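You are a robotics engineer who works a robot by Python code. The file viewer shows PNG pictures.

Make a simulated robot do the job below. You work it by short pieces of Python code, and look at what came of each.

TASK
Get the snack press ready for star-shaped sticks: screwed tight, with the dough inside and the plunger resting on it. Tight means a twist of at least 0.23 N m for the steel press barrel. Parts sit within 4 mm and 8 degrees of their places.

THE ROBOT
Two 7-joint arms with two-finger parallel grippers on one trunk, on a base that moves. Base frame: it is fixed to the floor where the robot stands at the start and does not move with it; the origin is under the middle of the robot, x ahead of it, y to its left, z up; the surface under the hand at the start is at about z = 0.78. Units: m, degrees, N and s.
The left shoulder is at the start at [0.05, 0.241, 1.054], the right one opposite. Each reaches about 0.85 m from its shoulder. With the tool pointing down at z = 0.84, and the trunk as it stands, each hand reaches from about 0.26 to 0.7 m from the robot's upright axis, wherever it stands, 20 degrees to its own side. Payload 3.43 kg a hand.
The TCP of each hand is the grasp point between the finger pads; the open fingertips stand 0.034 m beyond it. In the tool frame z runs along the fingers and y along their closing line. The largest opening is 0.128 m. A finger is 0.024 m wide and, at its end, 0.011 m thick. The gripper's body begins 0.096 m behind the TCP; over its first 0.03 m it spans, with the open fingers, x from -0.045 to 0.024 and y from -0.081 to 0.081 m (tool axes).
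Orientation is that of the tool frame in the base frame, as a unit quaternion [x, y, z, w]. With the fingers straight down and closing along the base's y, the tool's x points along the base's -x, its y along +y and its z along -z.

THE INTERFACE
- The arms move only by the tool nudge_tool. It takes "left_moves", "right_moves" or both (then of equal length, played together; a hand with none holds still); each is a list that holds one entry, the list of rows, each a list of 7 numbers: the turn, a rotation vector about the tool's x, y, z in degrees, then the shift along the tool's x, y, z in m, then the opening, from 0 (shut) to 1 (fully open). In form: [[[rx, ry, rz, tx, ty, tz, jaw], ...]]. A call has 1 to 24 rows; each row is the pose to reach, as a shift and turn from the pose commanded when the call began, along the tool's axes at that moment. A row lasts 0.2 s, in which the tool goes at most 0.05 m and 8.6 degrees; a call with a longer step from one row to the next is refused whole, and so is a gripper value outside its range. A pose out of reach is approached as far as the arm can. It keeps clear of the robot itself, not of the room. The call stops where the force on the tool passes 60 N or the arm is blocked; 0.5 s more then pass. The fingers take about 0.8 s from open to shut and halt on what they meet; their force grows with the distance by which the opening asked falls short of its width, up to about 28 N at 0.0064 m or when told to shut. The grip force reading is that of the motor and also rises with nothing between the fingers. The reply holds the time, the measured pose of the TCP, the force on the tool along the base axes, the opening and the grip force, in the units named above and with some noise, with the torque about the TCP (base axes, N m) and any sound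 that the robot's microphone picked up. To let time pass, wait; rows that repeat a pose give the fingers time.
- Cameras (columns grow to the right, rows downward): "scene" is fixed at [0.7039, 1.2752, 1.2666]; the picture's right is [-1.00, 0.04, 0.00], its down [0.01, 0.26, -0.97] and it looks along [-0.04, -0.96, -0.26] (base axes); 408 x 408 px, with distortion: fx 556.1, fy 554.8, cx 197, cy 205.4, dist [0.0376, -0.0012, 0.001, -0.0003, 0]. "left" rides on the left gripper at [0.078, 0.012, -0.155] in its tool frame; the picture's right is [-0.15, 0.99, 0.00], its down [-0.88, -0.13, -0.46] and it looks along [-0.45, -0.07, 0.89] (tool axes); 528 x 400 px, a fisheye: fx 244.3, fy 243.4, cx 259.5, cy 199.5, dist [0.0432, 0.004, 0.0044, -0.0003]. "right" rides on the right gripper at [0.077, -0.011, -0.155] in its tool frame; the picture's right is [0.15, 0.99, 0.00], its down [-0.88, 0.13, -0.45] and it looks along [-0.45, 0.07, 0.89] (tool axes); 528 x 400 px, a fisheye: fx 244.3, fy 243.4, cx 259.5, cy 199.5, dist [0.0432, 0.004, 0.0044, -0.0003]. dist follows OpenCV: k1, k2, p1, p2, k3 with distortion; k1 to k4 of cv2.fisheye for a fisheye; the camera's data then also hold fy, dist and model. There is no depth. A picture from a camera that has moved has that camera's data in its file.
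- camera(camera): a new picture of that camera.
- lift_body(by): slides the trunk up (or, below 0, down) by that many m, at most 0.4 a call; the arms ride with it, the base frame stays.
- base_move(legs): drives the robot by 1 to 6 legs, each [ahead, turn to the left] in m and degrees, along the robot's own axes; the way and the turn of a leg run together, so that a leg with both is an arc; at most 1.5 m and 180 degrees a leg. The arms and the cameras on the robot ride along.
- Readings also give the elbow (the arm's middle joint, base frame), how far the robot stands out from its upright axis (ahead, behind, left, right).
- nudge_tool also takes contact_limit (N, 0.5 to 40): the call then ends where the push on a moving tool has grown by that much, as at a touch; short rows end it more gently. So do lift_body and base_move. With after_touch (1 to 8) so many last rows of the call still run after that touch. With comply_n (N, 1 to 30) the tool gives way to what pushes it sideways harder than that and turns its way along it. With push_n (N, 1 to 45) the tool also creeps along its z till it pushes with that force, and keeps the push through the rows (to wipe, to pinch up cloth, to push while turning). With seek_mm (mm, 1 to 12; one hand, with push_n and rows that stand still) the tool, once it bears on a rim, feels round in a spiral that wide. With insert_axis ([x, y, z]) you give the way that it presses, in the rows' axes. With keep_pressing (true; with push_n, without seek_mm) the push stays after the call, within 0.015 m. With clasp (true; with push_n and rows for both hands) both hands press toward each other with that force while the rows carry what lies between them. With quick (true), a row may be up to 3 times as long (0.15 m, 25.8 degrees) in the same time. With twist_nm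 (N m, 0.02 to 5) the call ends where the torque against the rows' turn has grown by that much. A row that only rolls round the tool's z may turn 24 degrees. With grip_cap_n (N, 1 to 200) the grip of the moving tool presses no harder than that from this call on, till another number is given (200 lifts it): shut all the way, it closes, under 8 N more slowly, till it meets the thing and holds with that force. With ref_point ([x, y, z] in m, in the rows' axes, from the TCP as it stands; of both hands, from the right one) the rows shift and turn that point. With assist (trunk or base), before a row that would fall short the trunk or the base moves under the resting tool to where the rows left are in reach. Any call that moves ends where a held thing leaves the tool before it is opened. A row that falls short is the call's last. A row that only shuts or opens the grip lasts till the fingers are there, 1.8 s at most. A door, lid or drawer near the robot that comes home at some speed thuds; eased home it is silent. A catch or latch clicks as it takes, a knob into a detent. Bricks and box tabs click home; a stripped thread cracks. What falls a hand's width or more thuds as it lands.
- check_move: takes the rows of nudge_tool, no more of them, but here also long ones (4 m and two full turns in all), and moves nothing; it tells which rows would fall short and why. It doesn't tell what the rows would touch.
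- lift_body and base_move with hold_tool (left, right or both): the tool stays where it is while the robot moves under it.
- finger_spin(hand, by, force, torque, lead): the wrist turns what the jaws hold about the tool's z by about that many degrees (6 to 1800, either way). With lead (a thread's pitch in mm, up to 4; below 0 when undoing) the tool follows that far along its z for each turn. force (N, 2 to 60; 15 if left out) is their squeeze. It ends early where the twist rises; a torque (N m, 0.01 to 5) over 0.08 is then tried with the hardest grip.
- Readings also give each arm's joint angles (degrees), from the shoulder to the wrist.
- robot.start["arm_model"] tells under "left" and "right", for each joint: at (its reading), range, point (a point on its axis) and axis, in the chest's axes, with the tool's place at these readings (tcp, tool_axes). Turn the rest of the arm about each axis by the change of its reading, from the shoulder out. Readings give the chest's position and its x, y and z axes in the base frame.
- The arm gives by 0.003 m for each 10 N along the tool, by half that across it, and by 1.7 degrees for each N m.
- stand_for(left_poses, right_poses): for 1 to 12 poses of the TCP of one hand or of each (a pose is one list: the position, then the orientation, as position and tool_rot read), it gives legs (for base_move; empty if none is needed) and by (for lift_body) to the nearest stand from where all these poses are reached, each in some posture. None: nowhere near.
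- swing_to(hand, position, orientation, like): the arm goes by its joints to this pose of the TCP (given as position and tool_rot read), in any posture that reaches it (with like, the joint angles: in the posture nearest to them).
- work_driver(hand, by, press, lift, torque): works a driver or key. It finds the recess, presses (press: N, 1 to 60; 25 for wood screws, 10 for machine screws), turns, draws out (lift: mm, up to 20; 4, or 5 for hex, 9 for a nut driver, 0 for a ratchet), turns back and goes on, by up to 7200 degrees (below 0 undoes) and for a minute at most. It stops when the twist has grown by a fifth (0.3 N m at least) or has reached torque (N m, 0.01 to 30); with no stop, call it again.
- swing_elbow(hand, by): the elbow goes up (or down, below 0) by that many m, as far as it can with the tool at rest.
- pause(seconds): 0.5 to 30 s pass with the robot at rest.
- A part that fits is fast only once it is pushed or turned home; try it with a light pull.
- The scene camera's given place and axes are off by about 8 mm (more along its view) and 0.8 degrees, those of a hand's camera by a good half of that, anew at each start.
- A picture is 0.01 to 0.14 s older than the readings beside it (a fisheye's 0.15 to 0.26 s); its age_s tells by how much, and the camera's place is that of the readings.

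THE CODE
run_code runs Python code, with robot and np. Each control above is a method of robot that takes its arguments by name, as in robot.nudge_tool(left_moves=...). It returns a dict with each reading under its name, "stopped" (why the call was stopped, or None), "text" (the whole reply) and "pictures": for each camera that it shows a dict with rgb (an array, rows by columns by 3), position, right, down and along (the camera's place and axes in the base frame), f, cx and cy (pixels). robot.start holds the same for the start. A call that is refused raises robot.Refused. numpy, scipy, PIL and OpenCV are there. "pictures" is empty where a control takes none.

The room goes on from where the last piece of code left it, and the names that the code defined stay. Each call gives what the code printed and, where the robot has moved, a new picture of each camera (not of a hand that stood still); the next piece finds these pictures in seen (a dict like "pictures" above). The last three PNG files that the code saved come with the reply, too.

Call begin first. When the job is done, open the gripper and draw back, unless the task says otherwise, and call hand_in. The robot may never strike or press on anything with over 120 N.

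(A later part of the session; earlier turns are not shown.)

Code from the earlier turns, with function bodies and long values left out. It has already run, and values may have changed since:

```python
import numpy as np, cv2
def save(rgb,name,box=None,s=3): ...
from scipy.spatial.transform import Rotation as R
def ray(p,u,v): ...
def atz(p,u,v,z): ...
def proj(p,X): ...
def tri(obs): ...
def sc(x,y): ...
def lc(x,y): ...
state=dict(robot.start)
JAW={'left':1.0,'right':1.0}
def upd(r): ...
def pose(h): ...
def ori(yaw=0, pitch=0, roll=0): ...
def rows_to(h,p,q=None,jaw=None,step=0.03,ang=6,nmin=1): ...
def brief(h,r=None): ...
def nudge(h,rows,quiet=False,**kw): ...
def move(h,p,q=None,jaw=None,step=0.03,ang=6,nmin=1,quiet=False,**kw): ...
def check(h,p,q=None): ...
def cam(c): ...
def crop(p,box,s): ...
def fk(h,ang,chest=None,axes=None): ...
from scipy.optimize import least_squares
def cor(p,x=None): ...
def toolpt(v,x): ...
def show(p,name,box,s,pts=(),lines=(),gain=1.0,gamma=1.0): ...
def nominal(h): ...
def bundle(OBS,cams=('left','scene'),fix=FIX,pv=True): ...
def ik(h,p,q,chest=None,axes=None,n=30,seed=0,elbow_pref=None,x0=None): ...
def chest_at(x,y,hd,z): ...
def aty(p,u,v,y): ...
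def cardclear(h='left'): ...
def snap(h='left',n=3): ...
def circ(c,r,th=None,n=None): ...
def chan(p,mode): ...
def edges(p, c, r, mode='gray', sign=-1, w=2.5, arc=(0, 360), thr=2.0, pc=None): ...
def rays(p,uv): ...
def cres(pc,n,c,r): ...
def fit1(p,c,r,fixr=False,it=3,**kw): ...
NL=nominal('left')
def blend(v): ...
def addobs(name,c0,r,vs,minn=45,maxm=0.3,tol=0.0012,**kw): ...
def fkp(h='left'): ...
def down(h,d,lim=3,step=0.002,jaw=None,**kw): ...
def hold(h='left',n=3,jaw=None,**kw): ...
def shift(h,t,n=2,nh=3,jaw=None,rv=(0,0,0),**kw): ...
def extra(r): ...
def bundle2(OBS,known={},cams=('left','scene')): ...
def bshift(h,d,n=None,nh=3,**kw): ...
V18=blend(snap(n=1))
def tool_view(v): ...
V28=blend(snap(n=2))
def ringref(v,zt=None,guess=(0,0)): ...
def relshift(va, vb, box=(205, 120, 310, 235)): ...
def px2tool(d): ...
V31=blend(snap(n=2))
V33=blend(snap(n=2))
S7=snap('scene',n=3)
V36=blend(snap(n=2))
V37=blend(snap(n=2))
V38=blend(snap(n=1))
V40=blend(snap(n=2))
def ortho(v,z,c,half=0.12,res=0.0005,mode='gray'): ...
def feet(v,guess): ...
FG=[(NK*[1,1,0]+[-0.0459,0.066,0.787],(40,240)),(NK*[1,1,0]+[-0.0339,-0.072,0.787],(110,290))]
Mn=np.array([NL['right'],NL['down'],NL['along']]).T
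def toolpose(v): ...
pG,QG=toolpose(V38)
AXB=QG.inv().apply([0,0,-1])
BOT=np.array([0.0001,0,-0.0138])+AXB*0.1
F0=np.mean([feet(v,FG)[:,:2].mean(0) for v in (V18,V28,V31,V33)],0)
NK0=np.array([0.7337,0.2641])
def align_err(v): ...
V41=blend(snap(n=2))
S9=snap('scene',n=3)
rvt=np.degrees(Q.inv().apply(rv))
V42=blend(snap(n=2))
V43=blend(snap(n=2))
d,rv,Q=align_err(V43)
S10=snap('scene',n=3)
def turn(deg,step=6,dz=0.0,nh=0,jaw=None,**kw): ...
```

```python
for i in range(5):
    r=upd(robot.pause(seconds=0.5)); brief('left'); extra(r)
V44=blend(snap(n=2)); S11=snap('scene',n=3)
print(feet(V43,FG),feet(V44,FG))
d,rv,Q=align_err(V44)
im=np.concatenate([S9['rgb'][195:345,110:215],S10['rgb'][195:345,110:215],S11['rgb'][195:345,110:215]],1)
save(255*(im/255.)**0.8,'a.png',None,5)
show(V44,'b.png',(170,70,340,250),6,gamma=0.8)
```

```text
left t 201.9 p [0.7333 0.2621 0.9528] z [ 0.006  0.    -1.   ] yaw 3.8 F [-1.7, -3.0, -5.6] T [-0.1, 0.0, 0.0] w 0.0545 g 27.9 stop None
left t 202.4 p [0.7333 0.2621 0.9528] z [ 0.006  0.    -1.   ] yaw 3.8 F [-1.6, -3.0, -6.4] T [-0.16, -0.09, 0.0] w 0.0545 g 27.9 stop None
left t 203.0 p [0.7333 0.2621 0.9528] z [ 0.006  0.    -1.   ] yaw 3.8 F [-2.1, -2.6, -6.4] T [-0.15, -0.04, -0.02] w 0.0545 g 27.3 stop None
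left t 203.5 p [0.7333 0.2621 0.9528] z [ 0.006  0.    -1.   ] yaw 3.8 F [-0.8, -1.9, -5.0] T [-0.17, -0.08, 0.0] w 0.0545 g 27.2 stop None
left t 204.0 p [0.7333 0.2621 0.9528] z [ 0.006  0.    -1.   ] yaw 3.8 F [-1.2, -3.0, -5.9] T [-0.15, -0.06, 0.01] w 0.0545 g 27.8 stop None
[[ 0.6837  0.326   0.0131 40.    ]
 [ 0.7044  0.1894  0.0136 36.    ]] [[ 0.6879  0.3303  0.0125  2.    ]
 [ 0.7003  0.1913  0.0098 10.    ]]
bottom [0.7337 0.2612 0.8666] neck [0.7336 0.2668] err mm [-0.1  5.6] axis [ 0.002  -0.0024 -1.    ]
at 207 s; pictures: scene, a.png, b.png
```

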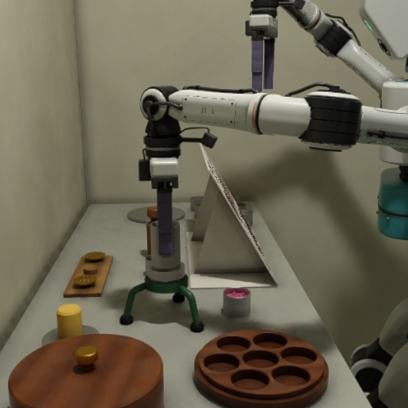

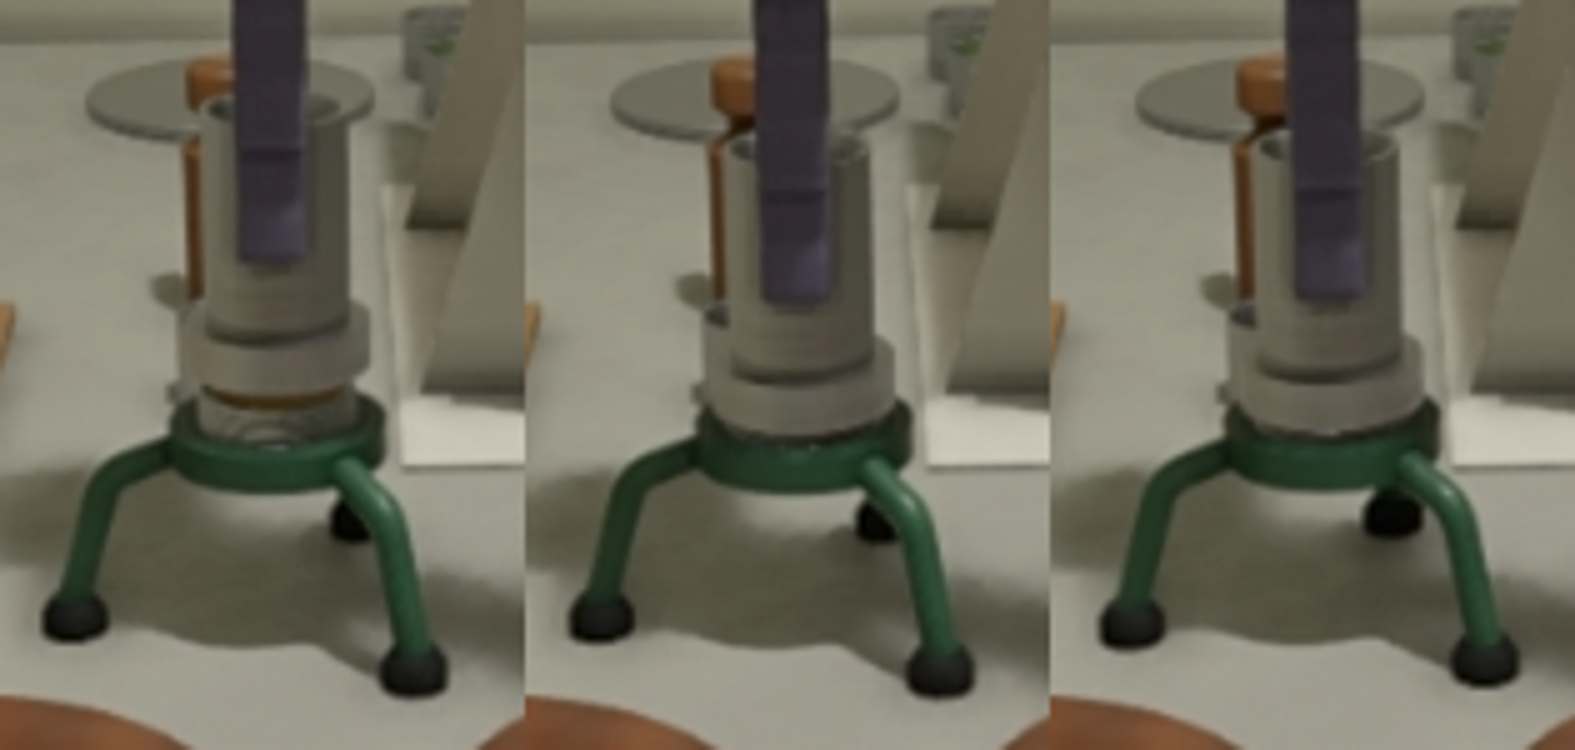

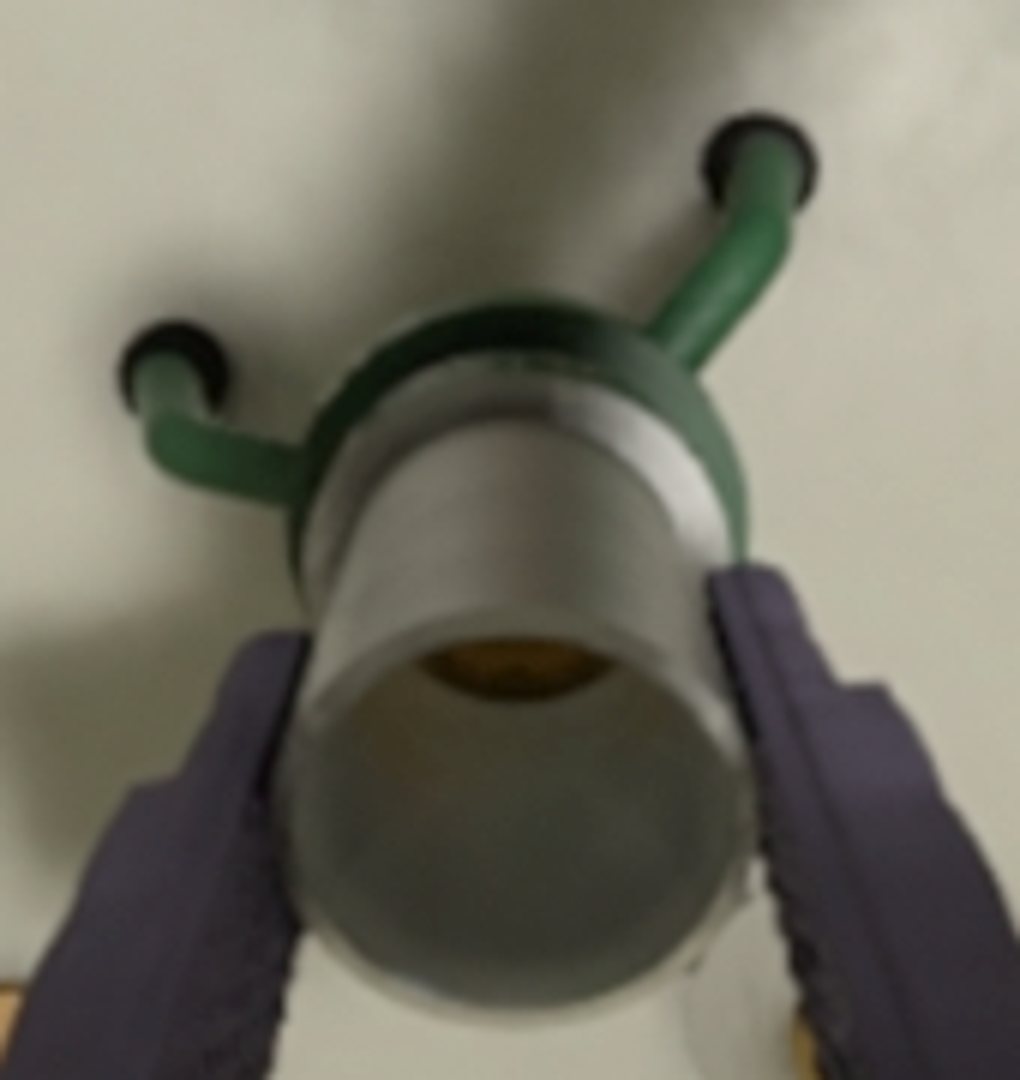

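```python
from scipy import ndimage as ndi
def footblobs(Sx,guess):
    g=Sx['rgb'].astype(float); lum=g.mean(2); out=[]
    for u in guess:
        u=np.array(u,float)
        for it in range(4):
            yy,xx=np.mgrid[:408,:408]; m=(np.hypot(xx-u[0],yy-u[1])<10)
            w=np.clip(38-lum,0,15)*m*(g[...,1]-g[...,0]<7)
            u=np.array([(w*xx).sum(),(w*yy).sum()])/max(w.sum(),1e-6)
        out.append(u)
    return np.array(out)
FP=np.array([[125.,319],[192,329]])
def standpose(Sx=None,quiet=False):
    global FP
    if Sx is None: Sx=robot.camera(camera='scene')['pictures']['scene']; Sx['hand']='scene'
    FP=footblobs(Sx,FP); A,B=[atz(cor(Sx),*u,0.787) for u in FP]
    mid=(A+B)/2; e=(A-B)[:2]; L_=np.linalg.norm(e); n=np.array([e[1],-e[0]])/L_
    cen=mid[:2]+n*0.1385/(2*np.sqrt(3)); ang=np.degrees(np.arctan2(*(mid[:2]-cen)[::-1]))-60
    if not quiet: print('     stand',cen,'yaw',round(ang,1),'L',round(L_,4))
    return cen,ang
for s in (S7,S9,S10,S11): standpose(s)
r=turn(20,step=4,push_n=5,twist_nm=0.2,nh=2); standpose()
```

```text
stand [0.7327 0.267 ] yaw 8.6 L 0.137
     stand [0.7328 0.2681] yaw 7.9 L 0.1375
     stand [0.7323 0.2683] yaw 7.9 L 0.1374
     stand [0.7314 0.2658] yaw 14.3 L 0.1373
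left t 208.1 p [0.7339 0.2615 0.9525] z [ 0.008 -0.003 -1.   ] yaw -16.3 F [-0.2, -2.4, 0.3] T [-0.18, 0.08, 0.05] w 0.0545 g 28.8 stop None
     fk [0.7329 0.262  0.957 ] j7 18.1
     stand [0.7316 0.2658] yaw 14.5 L 0.1372
at 208 s; pictures: scene, left
```

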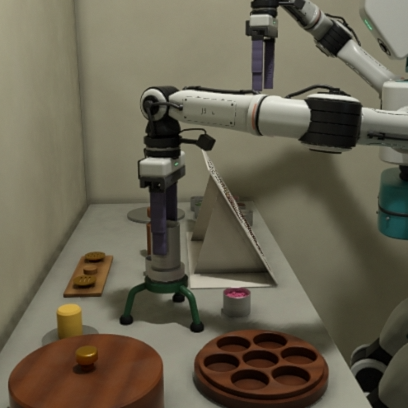

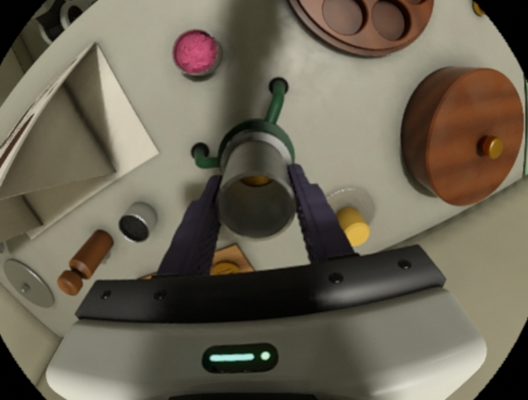

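```python
a0=standpose(quiet=True)[1]
for i in range(4):
    r=turn(40,step=5,push_n=5,twist_nm=0.2,nh=2); c_,an=standpose()
    if r['stopped'] or abs(an-a0)>2.5 or r['left_wrist_force'][2]>14 or np.hypot(*r['left_wrist_force'][:2])>7: break
cardclear()
```

```text
left t 210.3 p [0.733 0.263 0.953] z [ 0.003 -0.004 -1.   ] yaw -56.3 F [-4.2, -0.5, -0.6] T [-0.16, -0.16, 0.1] w 0.0545 g 28.0 stop None
     fk [0.7324 0.2632 0.9565] j7 -21.9
     stand [0.7313 0.2679] yaw 13.1 L 0.1377
left t 212.5 p [0.7326 0.2636 0.9527] z [ 0.  0. -1.] yaw -96.3 F [-4.7, 0.2, -1.2] T [-0.26, 0.23, 0.0] w 0.0545 g 28.3 stop None
     fk [0.7316 0.2634 0.9561] j7 -61.9
     stand [0.7316 0.2684] yaw 12.8 L 0.1377
left t 214.7 p [0.7304 0.2638 0.9533] z [-0.002  0.006 -1.   ] yaw -135.8 F [-4.7, 1.7, -0.3] T [-0.11, 0.05, 0.06] w 0.0545 g 28.0 stop None
     fk [0.7316 0.2647 0.9564] j7 -101.5
     stand [0.7316 0.2692] yaw 12.5 L 0.137
left t 216.9 p [0.7306 0.2641 0.9532] z [-0.002  0.008 -1.   ] yaw -176.1 F [-4.8, 1.4, -0.1] T [-0.07, 0.19, 0.04] w 0.0545 g 27.4 stop None
     fk [0.732  0.2645 0.9564] j7 -141.6
     stand [0.7313 0.2687] yaw 12.3 L 0.1368
card: upper 0.34 fore 0.212 hand 0.159 elbow [0.4807, 0.4148, 1.1524] j [97.6, 60.1, -89.8, 74.5, 91.6, -97.9, -141.6] chest z 1.1264
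at 217 s; pictures: scene, left
```

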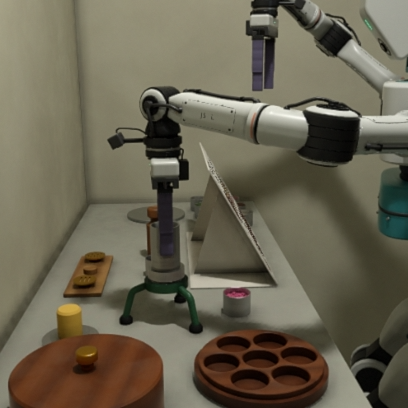

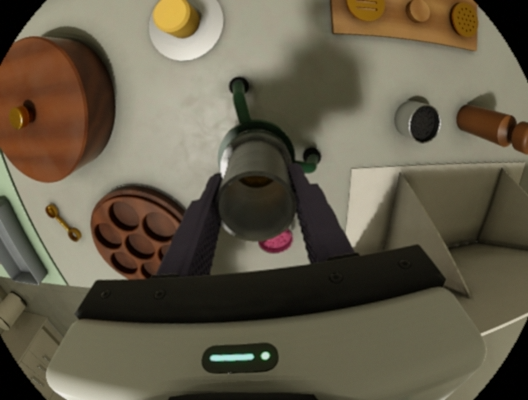

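```python
hold('left',1,jaw=0.075/0.128); hold('left',3)
V45=blend(snap(n=2)); S12=snap('scene',n=3); standpose(S12)
def barrel_top(v,z0=0.967):
    p,Q=toolpose(v)
    best=None
    c_,r_,e,m=fit1(tool_view(v),[0,0,p[2]-z0],0.0262,sign='ridge',w=3)
    # height from the known radius
    cam=cor(NL)['position']; k=0.02618/r_; ct=cam+(c_-cam)*k
    print('     barrel top: tool',c_,'r',round(r_,5),len(e),round(m,2),'| by radius',ct,'base',p+Q.apply(ct))
    return c_,ct,e
c_,ct,e=barrel_top(V45)
show(V45,'a.png',(170,70,340,250),6,gamma=0.8,lines=[(e,'red')])
show(S12,'b.png',(125,195,205,305),9,gamma=0.8)
for i in range(2): r=turn(-145,step=12)
cardclear()
V46=blend(snap(n=2)); c_,ct,e=barrel_top(V46)
```

```text
left t 219.3 p [0.7315 0.2645 0.9516] z [ 0.004  0.    -1.   ] yaw -176.0 F [0.3, 0.0, -0.3] T [0.01, 0.02, 0.04] w 0.0751 g 0.0 stop None
left t 219.9 p [0.7315 0.2644 0.9516] z [ 0.004  0.    -1.   ] yaw -176.0 F [0.6, 0.1, 0.1] T [0.01, -0.04, -0.01] w 0.0751 g 0.1 stop None
     stand [0.7308 0.2699] yaw 11.6 L 0.1372
     barrel top: tool [-0.0017  0.0009 -0.0153] r 0.02692 48 0.31 | by radius [ 0.0006  0.0013 -0.0193] base [0.7319 0.2639 0.971 ]
left t 225.5 p [0.7341 0.2643 0.9497] z [ 0.006  0.    -1.   ] yaw -31.1 F [-0.1, -1.1, 0.6] T [-0.02, 0.01, 0.01] w 0.0751 g 0.0 stop None
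     fk [0.7332 0.2642 0.955 ] j7 3.2
left t 228.5 p [0.7345 0.2629 0.9494] z [ 0.001  0.002 -1.   ] yaw 113.7 F [-0.2, 0.0, -0.4] T [0.01, 0.03, -0.01] w 0.0751 g 0.1 stop None
     fk [0.7339 0.2634 0.956 ] j7 147.9
card: upper 0.341 fore 0.212 hand 0.16 elbow [0.4799, 0.4122, 1.1472] j [98.7, 60.0, -91.6, 74.2, 92.5, -96.8, 147.9] chest z 1.124
     barrel top: tool [-0.002   0.0014 -0.0176] r 0.02782 42 0.27 | by radius [ 0.003   0.0021 -0.026 ] base [0.7336 0.2604 0.9754]
at 229 s; pictures: scene, left, a.png, b.png
```

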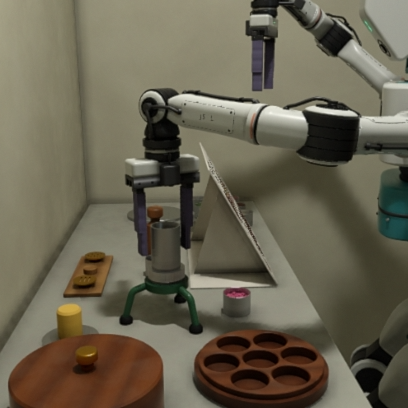

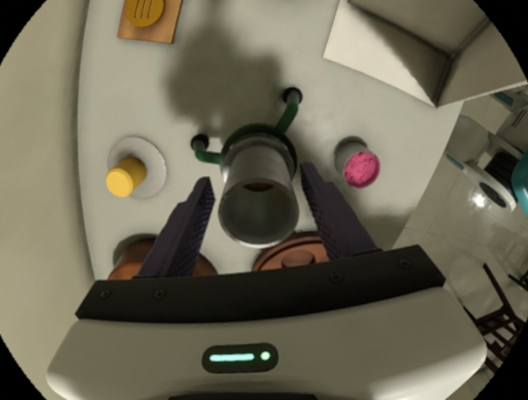

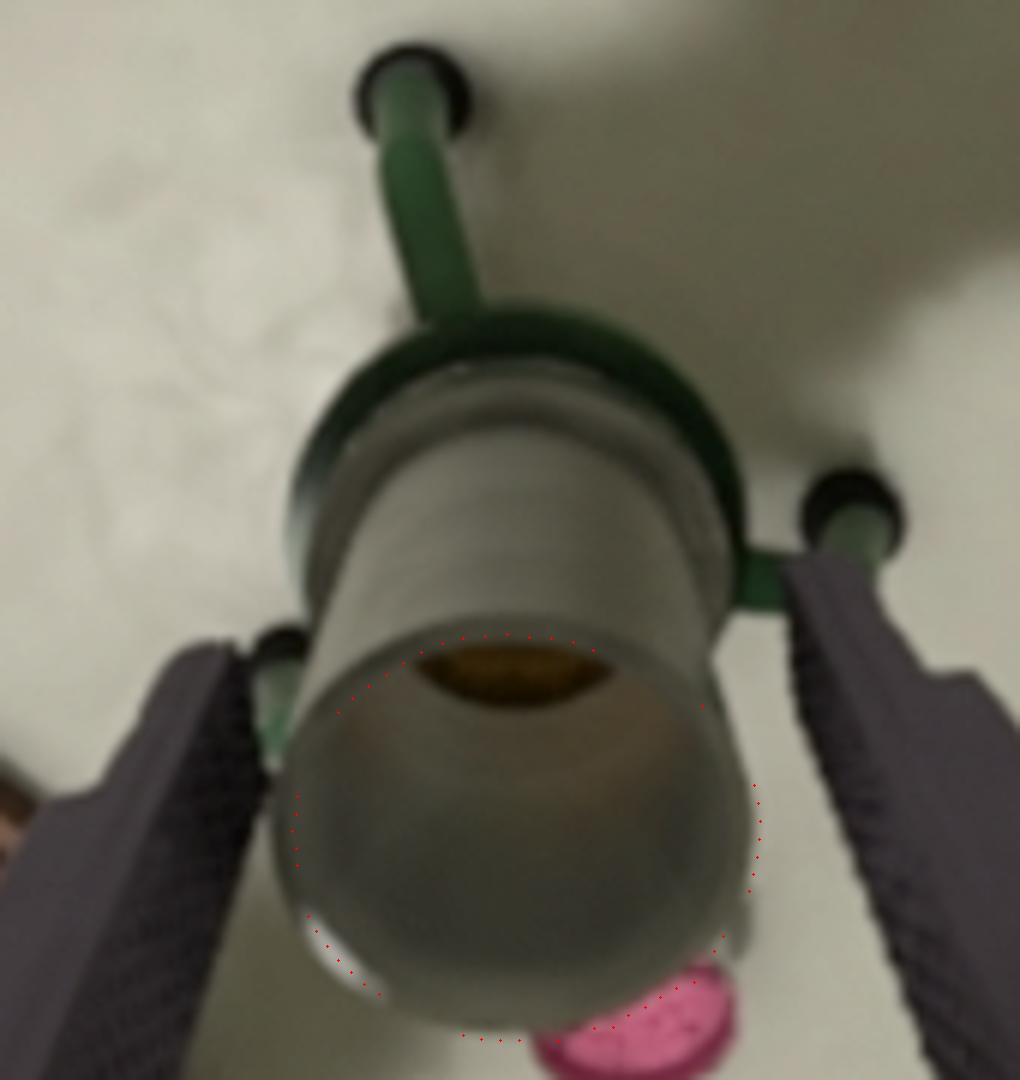

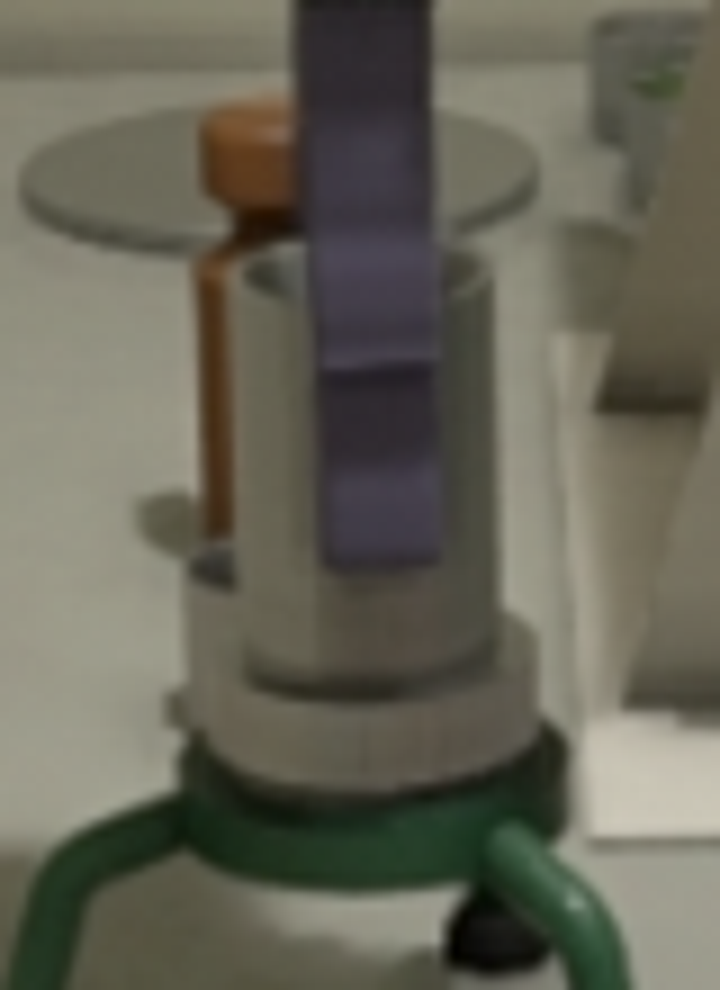

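```python
def rimfit(v,c0,fixz=False,ri=0.0246,ro=0.0279,arcs_o=((95,265),),draw=None):
    # joint fit of inner edge (all round) and outer edge (far half) of the barrel's top, in the tool frame
    tv=tool_view(v); pc=cor(tv); c_=np.array(c0,float)
    for w in (3,1.8,1.3):
        Ei=edges(tv,c_,ri,mode='gray',sign=1,w=w,thr=2.5)
        Eo=np.concatenate([edges(tv,c_,ro,mode='gray',sign=0,w=w,arc=a_,thr=5) for a_ in arcs_o])
        ni,no=rays(tv,Ei),rays(tv,Eo)
        def f(x):
            cc=np.r_[x[:2],c0[2] if fixz else x[2]]
            return np.r_[cres(pc,ni,cc,ri),cres(pc,no,cc,ro)]*1000
        s=least_squares(f,c_,loss='cauchy',f_scale=0.25,x_scale=0.001); c_=s.x.copy()
        if fixz: c_[2]=c0[2]
    k=len(Ei)
    p,Q=toolpose(v)
    print('     rim tool',c_,'base',p+Q.apply(c_),'n',k,len(Eo),'res',np.median(s.fun[:k]).round(2),np.median(s.fun[k:]).round(2),np.median(np.abs(s.fun)).round(2))
    if draw: show(v,draw,(200,150,320,260),8,gamma=0.7,lines=[(proj(pc,circ(c_,ri)),'red'),(proj(pc,circ(c_,ro)),'cyan')])
    return c_
rimfit(V37,[0,0,-0.0135],draw='a.png'); rimfit(V36,[0,0,0.0203]); rimfit(V45,[0,0,-0.0155],draw='b.png'); c_=rimfit(V46,[-0.002,0.0015,-0.0175],draw='c.png')
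```

```text
rim tool [ 0.0024  0.0001 -0.0168] base [0.5004 0.2839 0.8828] n 72 20 res 0.06 -0.45 0.15
     rim tool [0.0008 0.0018 0.0182] base [0.5012 0.2835 0.8821] n 72 21 res 0.09 -0.09 0.18
     rim tool [ 0.0003 -0.0006 -0.0155] base [0.7315 0.2657 0.9673] n 30 29 res 0.22 -0.13 0.24
     rim tool [-0.0026  0.0014 -0.0186] base [0.7321 0.2658 0.968 ] n 54 32 res 0.08 -0.12 0.14
at 229 s; pictures: a.png, b.png, c.png
```

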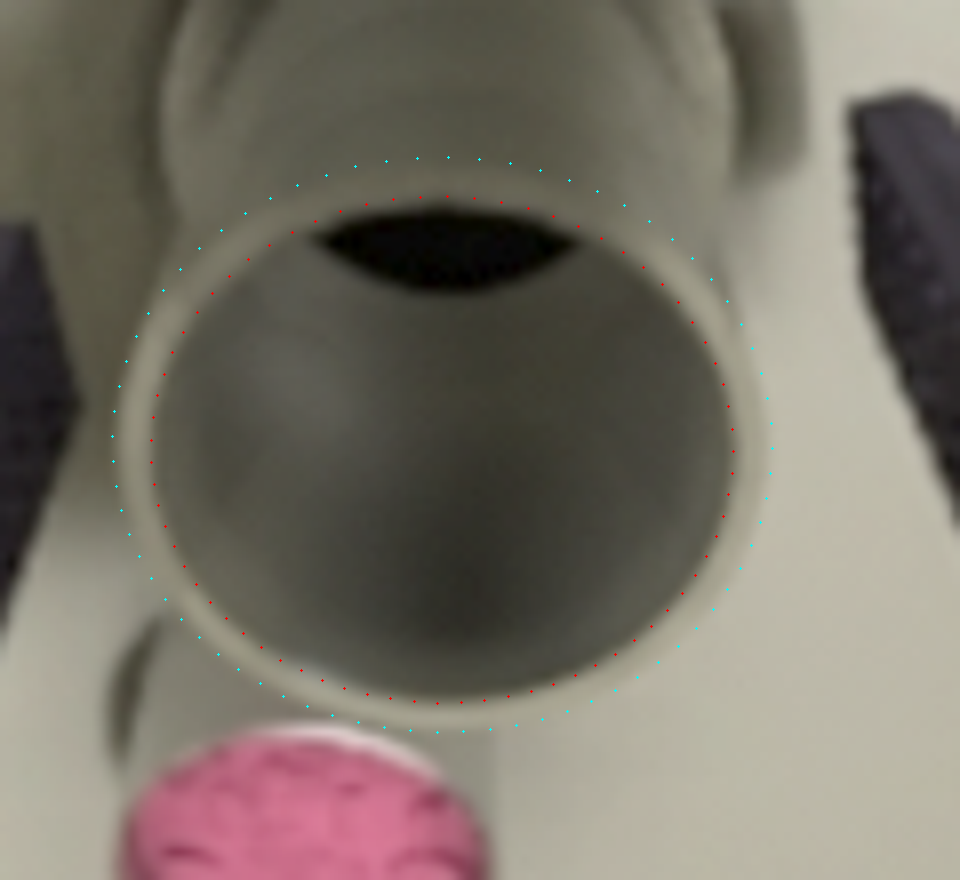

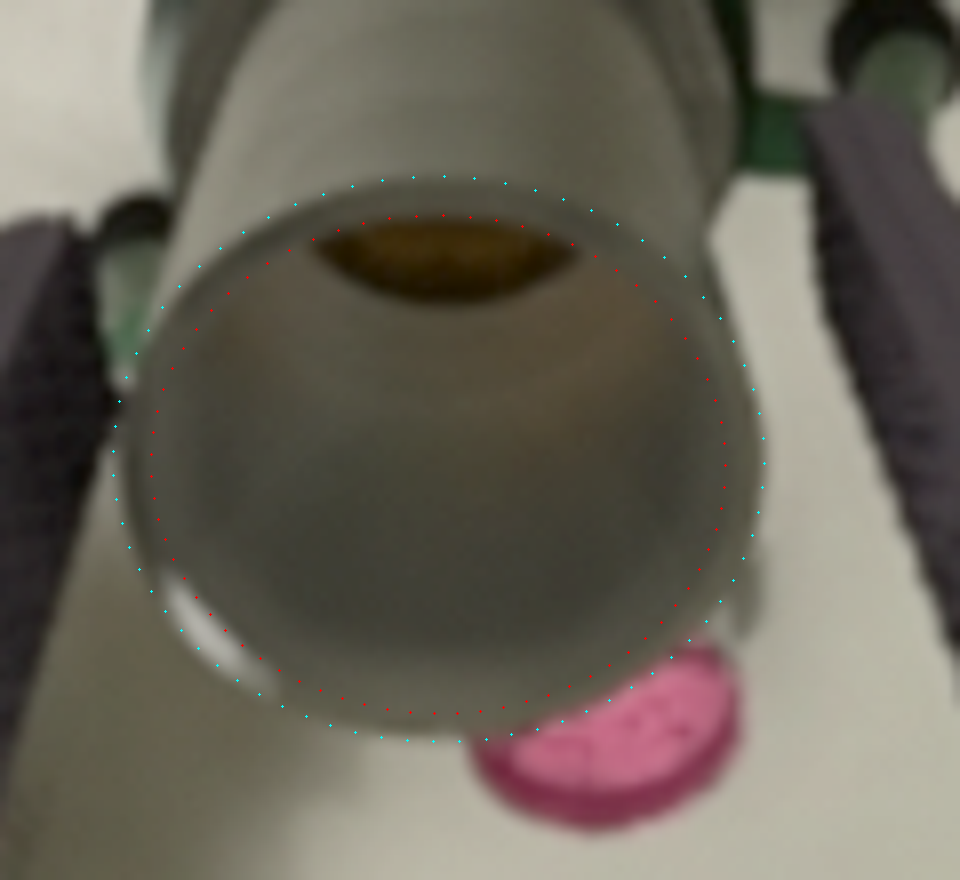

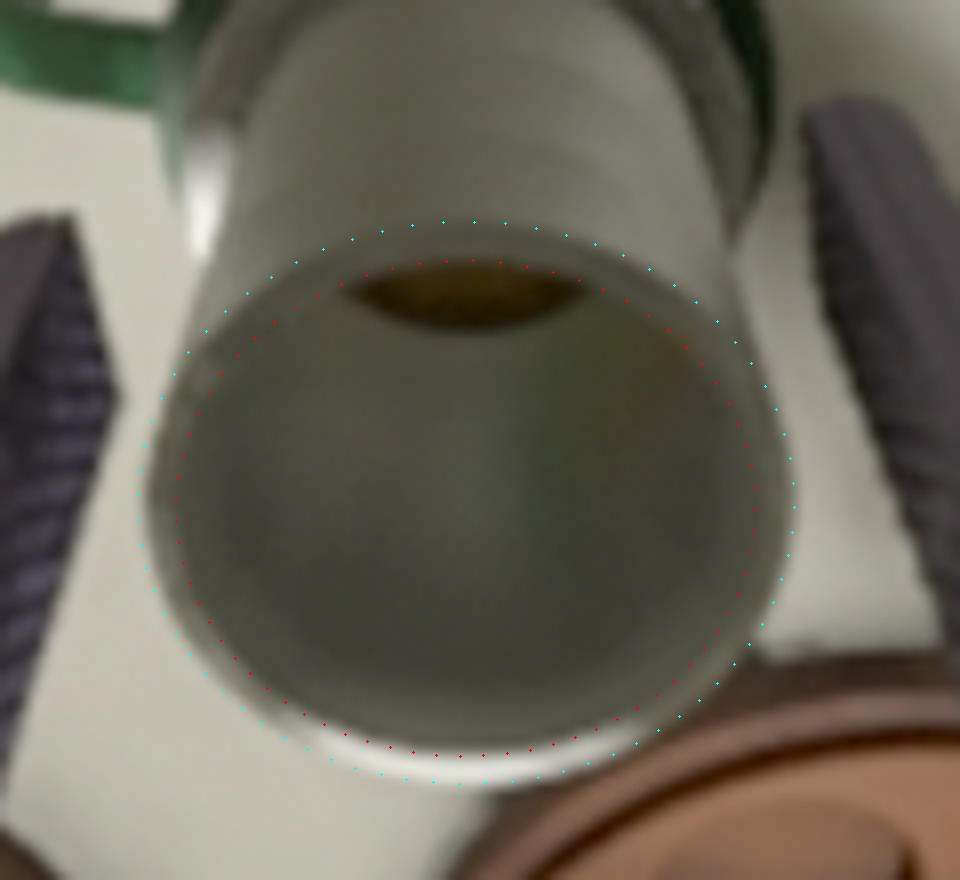

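```python
TOTAL=180
shift('left',[c_[0]-0.0003,c_[1],-0.001],n=2,nh=2)
V47=blend(snap(n=1)); c_=rimfit(V47,[0,0,-0.0175])
hold('left',1,jaw=0.062/0.128); hold('left',1,jaw=0.0); hold('left',3)
def stroke(n=6,deg=50,push=6,tw=0.2):
    global TOTAL
    a0=standpose(quiet=True)[1]
    for i in range(n):
        j0=state['left_joint angles'][6]
        r=turn(deg,step=5,push_n=push,twist_nm=tw,nh=2); c_,an=standpose()
        TOTAL+=j0-state['left_joint angles'][6]
        if r['stopped'] or abs(an-a0)>3 or r['left_wrist_force'][2]>push+8 or np.hypot(*r['left_wrist_force'][:2])>8: print('break'); break
        a0=an
    print('TOTAL',TOTAL)
stroke()
```

```text
left t 230.3 p [0.7317 0.2652 0.9518] z [ 0.001  0.002 -1.   ] yaw 113.7 F [-0.7, -0.2, 0.1] T [-0.02, 0.0, 0.0] w 0.0751 g 0.1 stop None
     rim tool [ 0.0003  0.0004 -0.0158] base [0.7319 0.2652 0.9676] n 48 32 res 0.14 -0.16 0.19
left t 231.4 p [0.7318 0.2651 0.9517] z [ 0.001  0.002 -1.   ] yaw 113.7 F [0.1, 0.9, 0.8] T [-0.01, -0.01, 0.03] w 0.0623 g 0.0 stop None
left t 232.3 p [0.7318 0.2652 0.9517] z [ 0.001  0.002 -1.   ] yaw 113.7 F [-0.7, -1.0, 0.1] T [0.0, -0.02, -0.02] w 0.0537 g 27.9 stop None
left t 233.0 p [0.7318 0.2652 0.9517] z [ 0.001  0.002 -1.   ] yaw 113.7 F [-0.6, -0.3, -0.9] T [-0.02, 0.01, 0.0] w 0.0537 g 28.1 stop None
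left t 235.6 p [0.7325 0.2662 0.9503] z [ 0.002  0.001 -1.   ] yaw 64.0 F [3.5, 0.9, 7.3] T [0.08, 0.21, 0.04] w 0.0537 g 27.8 stop None
     fk [0.7318 0.2664 0.9568] j7 98.1
     stand [0.7312 0.2701] yaw 12.0 L 0.1374
left t 238.2 p [0.7329 0.2658 0.95  ] z [ 0.    -0.002 -1.   ] yaw 13.9 F [2.9, -1.4, 4.7] T [-0.01, 0.19, 0.07] w 0.0537 g 28.0 stop None
     fk [0.7323 0.2664 0.957 ] j7 48.0
     stand [0.7308 0.2699] yaw 11.7 L 0.137
left t 240.8 p [0.7329 0.2648 0.9497] z [-0.001 -0.002 -1.   ] yaw -35.9 F [2.2, -0.7, 7.1] T [0.15, 0.14, 0.06] w 0.0537 g 28.0 stop None
     fk [0.732  0.2664 0.9557] j7 -1.8
     stand [0.7311 0.2698] yaw 11.7 L 0.1378
left t 243.5 p [0.7324 0.2645 0.9494] z [-0.001 -0.004 -1.   ] yaw -86.4 F [0.9, -2.4, 4.9] T [0.11, 0.24, 0.06] w 0.0537 g 28.0 stop None
     fk [0.7316 0.2655 0.9556] j7 -52.1
     stand [0.731  0.2699] yaw 11.6 L 0.1379
left t 246.2 p [0.7328 0.2649 0.9514] z [-0.002 -0.001 -1.   ] yaw -136.1 F [2.8, -1.3, 6.9] T [0.27, 0.63, 0.04] w 0.0537 g 27.5 stop None
     fk [0.7313 0.266  0.9556] j7 -101.8
     stand [0.7312 0.2702] yaw 12.0 L 0.1374
left t 248.8 p [0.7327 0.2653 0.9511] z [ 0.002 -0.    -1.   ] yaw 173.9 F [0.2, -1.1, 6.3] T [0.07, 0.19, 0.06] w 0.0544 g 27.8 stop None
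     fk [0.7311 0.2668 0.9549] j7 -151.9
     stand [0.7308 0.2697] yaw 11.6 L 0.1374
TOTAL 479.8
at 249 s; pictures: scene, left
```

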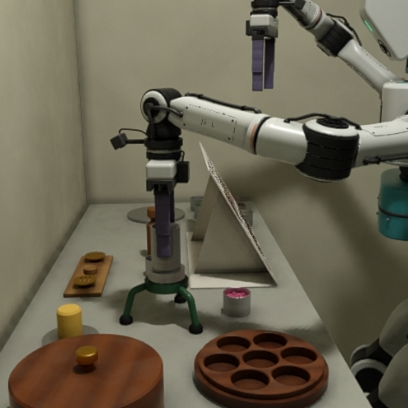

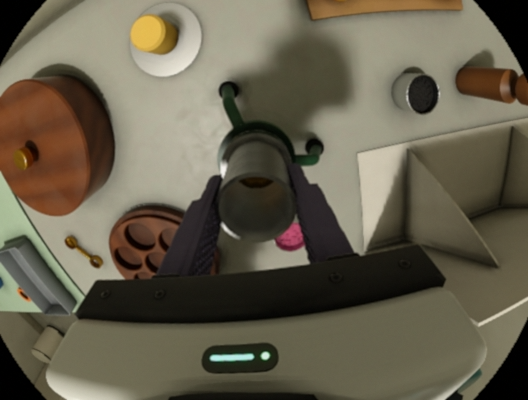

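```python
def rewind(z0=0.9665):
    hold('left',1,jaw=0.075/0.128,quiet=True); hold('left',2,quiet=True)
    Sx=snap('scene',n=3); standpose(Sx)
    back=state['left_joint angles'][6]-150
    for i in range(2): r=turn(back/2,step=12,quiet=True)
    cardclear()
    if state['left_elbow'][2]<1.15:
        r=upd(robot.swing_elbow(hand='left',by=1.19-state['left_elbow'][2])); cardclear()
    v=blend(snap(n=2)); c_=rimfit(v,[0,0,toolpose(v)[0][2]-z0])
    return Sx,v,c_
S13,V48,c_=rewind()
im=np.concatenate([s['rgb'][215:305,135:200] for s in (S11,S12,S13)],1)
save(255*(im/255.)**0.7,'a.png',None,8)
```

```text
stand [0.7309 0.2697] yaw 11.6 L 0.1376
     fk [0.7318 0.2671 0.9478] j7 -0.9
     fk [0.7316 0.2666 0.9562] j7 150.1
card: upper 0.331 fore 0.209 hand 0.161 elbow [0.4774, 0.4123, 1.1138] j [85.4, 59.8, -71.0, 75.3, 83.4, -103.7, 150.1] chest z 1.1203
card: upper 0.356 fore 0.212 hand 0.16 elbow [0.4691, 0.4135, 1.1929] j [116.1, 58.4, -119.1, 75.4, 104.2, -87.1, 148.7] chest z 1.1231
     rim tool [ 0.0003  0.0001 -0.02  ] base [0.7316 0.2657 0.9665] n 53 31 res 0.09 -0.22 0.15
at 261 s; pictures: scene, left, a.png
```

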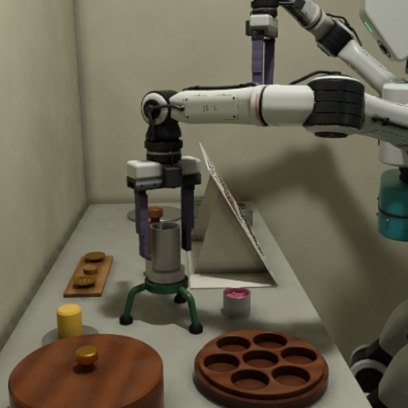

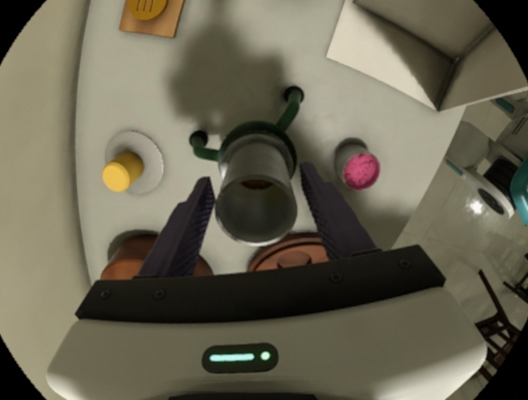

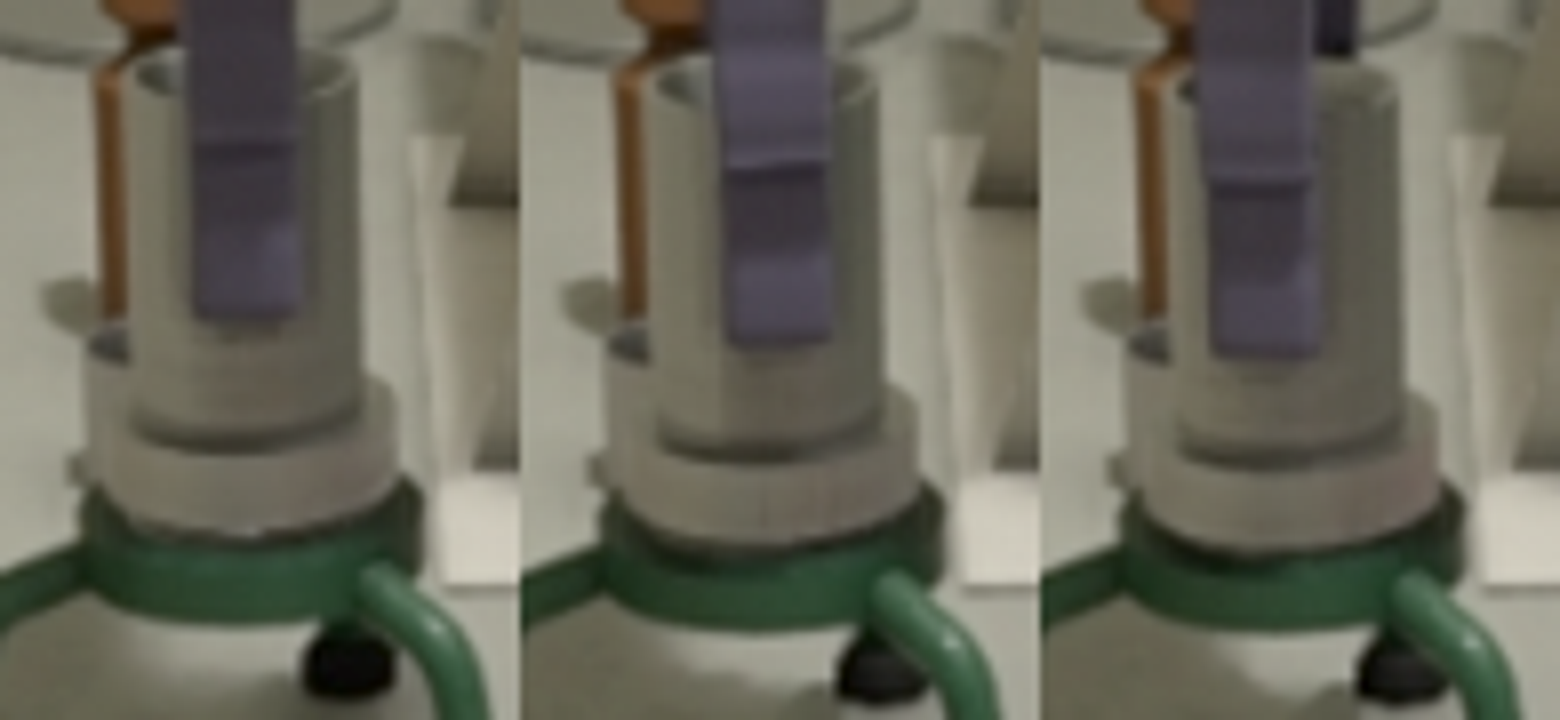

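```python
def regrip(c_,dz=0.0):
    if np.hypot(*c_[:2])>0.0008 or dz: shift('left',[c_[0],c_[1],dz],n=2,nh=2,quiet=True)
    hold('left',1,jaw=0.062/0.128,quiet=True); hold('left',1,jaw=0.0,quiet=True); hold('left',3)
regrip(c_)
stroke()
```

```text
left t 263.3 p [0.7313 0.265  0.9466] z [ 0.  0. -1.] yaw 115.5 F [-0.5, -1.0, 1.1] T [0.04, 0.08, 0.04] w 0.0549 g 27.4 stop None
left t 265.9 p [0.7322 0.2653 0.9453] z [-0.001 -0.003 -1.   ] yaw 65.8 F [1.9, 1.2, 6.1] T [0.07, 0.37, 0.04] w 0.0549 g 28.3 stop None
     fk [0.7321 0.2664 0.9533] j7 98.8
     stand [0.7311 0.2702] yaw 11.7 L 0.1374
left t 268.6 p [0.7324 0.2651 0.9449] z [ 0.002  0.002 -1.   ] yaw 15.6 F [0.4, 0.2, 7.8] T [0.29, 0.36, 0.05] w 0.0549 g 27.9 stop None
     fk [0.7321 0.2667 0.9523] j7 49.2
     stand [0.731  0.2701] yaw 11.8 L 0.137
left t 271.2 p [0.7322 0.2652 0.9445] z [ 0.003 -0.003 -1.   ] yaw -34.6 F [0.4, -1.6, 3.7] T [0.1, 0.02, 0.04] w 0.0549 g 28.0 stop None
     fk [0.732  0.2662 0.9519] j7 -0.7
     stand [0.7311 0.2698] yaw 11.6 L 0.1377
left t 273.8 p [0.7319 0.265  0.944 ] z [ 0.    -0.003 -1.   ] yaw -84.2 F [2.8, -0.9, 5.0] T [0.15, 0.49, 0.06] w 0.0549 g 27.6 stop None
     fk [0.7315 0.266  0.951 ] j7 -50.3
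     stand [0.7309 0.2698] yaw 11.6 L 0.1373
left t 276.4 p [0.7318 0.2656 0.9436] z [ 0.004  0.002 -1.   ] yaw -134.5 F [3.1, 0.1, 7.3] T [0.27, 0.71, 0.05] w 0.0549 g 27.7 stop None
     fk [0.7315 0.2659 0.9509] j7 -100.1
     stand [0.7311 0.2702] yaw 11.8 L 0.1375
left t 279.0 p [0.7318 0.2659 0.9431] z [ 0.002 -0.    -1.   ] yaw 175.5 F [0.5, -0.1, 5.4] T [-0.11, -0.04, -0.07] w 0.0549 g 27.9 stop None
     fk [0.7315 0.266  0.9507] j7 -150.1
     stand [0.7309 0.2697] yaw 11.7 L 0.1373
TOTAL 778.3
at 279 s; pictures: scene, left
```

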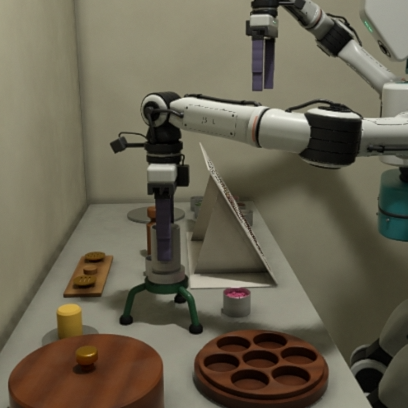

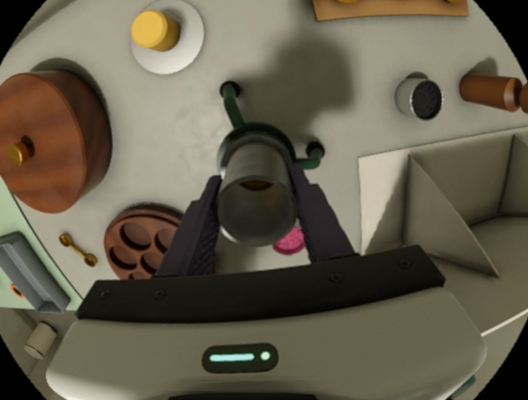

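```python
S14,V49,c_=rewind(z0=0.964)
im=np.concatenate([s['rgb'][215:305,135:200] for s in (S12,S13,S14)],1)
save(255*(im/255.)**0.7,'a.png',None,8)
regrip(c_)
stroke(n=10,deg=30,push=8,tw=0.17)
```

```text
stand [0.7308 0.2697] yaw 11.7 L 0.1373
     fk [0.731  0.2666 0.9431] j7 0.3
     fk [0.7308 0.2662 0.9454] j7 150.4
card: upper 0.344 fore 0.206 hand 0.161 elbow [0.4765, 0.4173, 1.1423] j [96.7, 61.1, -90.4, 75.8, 91.5, -96.0, 150.4] chest z 1.1248
card: upper 0.354 fore 0.207 hand 0.161 elbow [0.4707, 0.4159, 1.1823] j [112.7, 59.3, -115.7, 75.9, 102.2, -87.0, 149.1] chest z 1.1271
     rim tool [ 0.0007 -0.0001 -0.0251] base [0.7324 0.2661 0.9647] n 50 32 res 0.1 -0.21 0.17
left t 293.1 p [0.7328 0.2657 0.9407] z [-0.002  0.001 -1.   ] yaw 115.6 F [1.0, 0.6, -0.4] T [-0.33, 0.3, 0.0] w 0.0545 g 27.9 stop None
left t 294.9 p [0.7331 0.2657 0.9403] z [ 0.  0. -1.] yaw 85.8 F [3.0, -1.0, 5.6] T [0.36, 0.54, 0.06] w 0.0545 g 28.2 stop None
     fk [0.7317 0.2671 0.9407] j7 119.2
     stand [0.731  0.2702] yaw 11.7 L 0.1372
left t 296.7 p [0.7316 0.2657 0.9385] z [ 0.002  0.005 -1.   ] yaw 55.8 F [1.0, 1.1, 7.7] T [0.13, 0.29, 0.06] w 0.0545 g 27.7 stop None
     fk [0.732  0.2667 0.9407] j7 89.6
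     stand [0.7312 0.27  ] yaw 11.9 L 0.1373
left t 298.5 p [0.7318 0.2655 0.9383] z [ 0.005  0.003 -1.   ] yaw 25.9 F [-0.4, 2.4, 9.0] T [-0.18, 0.25, 0.07] w 0.0545 g 28.7 stop None
     fk [0.7326 0.2665 0.9403] j7 59.7
     stand [0.7312 0.2701] yaw 11.9 L 0.1373
left t 300.3 p [0.7318 0.2652 0.9381] z [ 0.004 -0.002 -1.   ] yaw -4.4 F [1.5, -0.5, 8.2] T [0.21, 0.14, 0.04] w 0.0545 g 27.8 stop None
     fk [0.7326 0.266  0.9405] j7 29.6
     stand [0.7307 0.2698] yaw 11.5 L 0.1373
left t 302.1 p [0.7335 0.2661 0.9384] z [ 0.006 -0.002 -1.   ] yaw -34.2 F [3.0, 0.5, 8.4] T [0.05, 0.15, 0.04] w 0.0545 g 27.9 stop None
     fk [0.7322 0.2659 0.9404] j7 -0.1
     stand [0.7309 0.2695] yaw 11.5 L 0.1376
left t 303.9 p [0.7333 0.266  0.9382] z [ 0.001 -0.006 -1.   ] yaw -64.4 F [-1.2, 0.7, 9.1] T [-0.19, 0.07, 0.04] w 0.0545 g 27.9 stop None
     fk [0.7324 0.2659 0.94  ] j7 -30.3
     stand [0.731  0.2699] yaw 11.6 L 0.1377
left t 305.7 p [0.733  0.2659 0.938 ] z [-0.    -0.003 -1.   ] yaw -94.5 F [1.1, 0.7, 8.9] T [-0.23, 0.2, 0.01] w 0.0545 g 27.9 stop None
     fk [0.7319 0.2659 0.9396] j7 -60.2
     stand [0.7312 0.2701] yaw 11.7 L 0.138
left t 307.5 p [0.7317 0.2651 0.9373] z [ 0.001 -0.002 -1.   ] yaw -124.3 F [1.6, 0.4, 8.8] T [-0.15, 0.21, -0.01] w 0.0545 g 27.5 stop None
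     fk [0.7315 0.2658 0.9394] j7 -89.9
     stand [0.7312 0.2701] yaw 12.0 L 0.1375
left t 309.3 p [0.7315 0.2653 0.9371] z [ 0.  0. -1.] yaw -154.2 F [-2.0, -0.1, 8.6] T [0.07, 0.06, 0.04] w 0.0545 g 27.9 stop None
     fk [0.7319 0.2654 0.9392] j7 -120.1
     stand [0.7311 0.2701] yaw 11.8 L 0.1375
left t 311.1 p [0.7314 0.2656 0.937 ] z [ 0.002  0.002 -1.   ] yaw 175.8 F [-2.3, -1.3, 8.1] T [-0.09, 0.08, 0.08] w 0.0545 g 27.5 stop None
     fk [0.7317 0.2661 0.9388] j7 -150.0
     stand [0.7308 0.2696] yaw 11.6 L 0.1374
TOTAL 1077.2000000000003
at 311 s; pictures: scene, left, a.png
```

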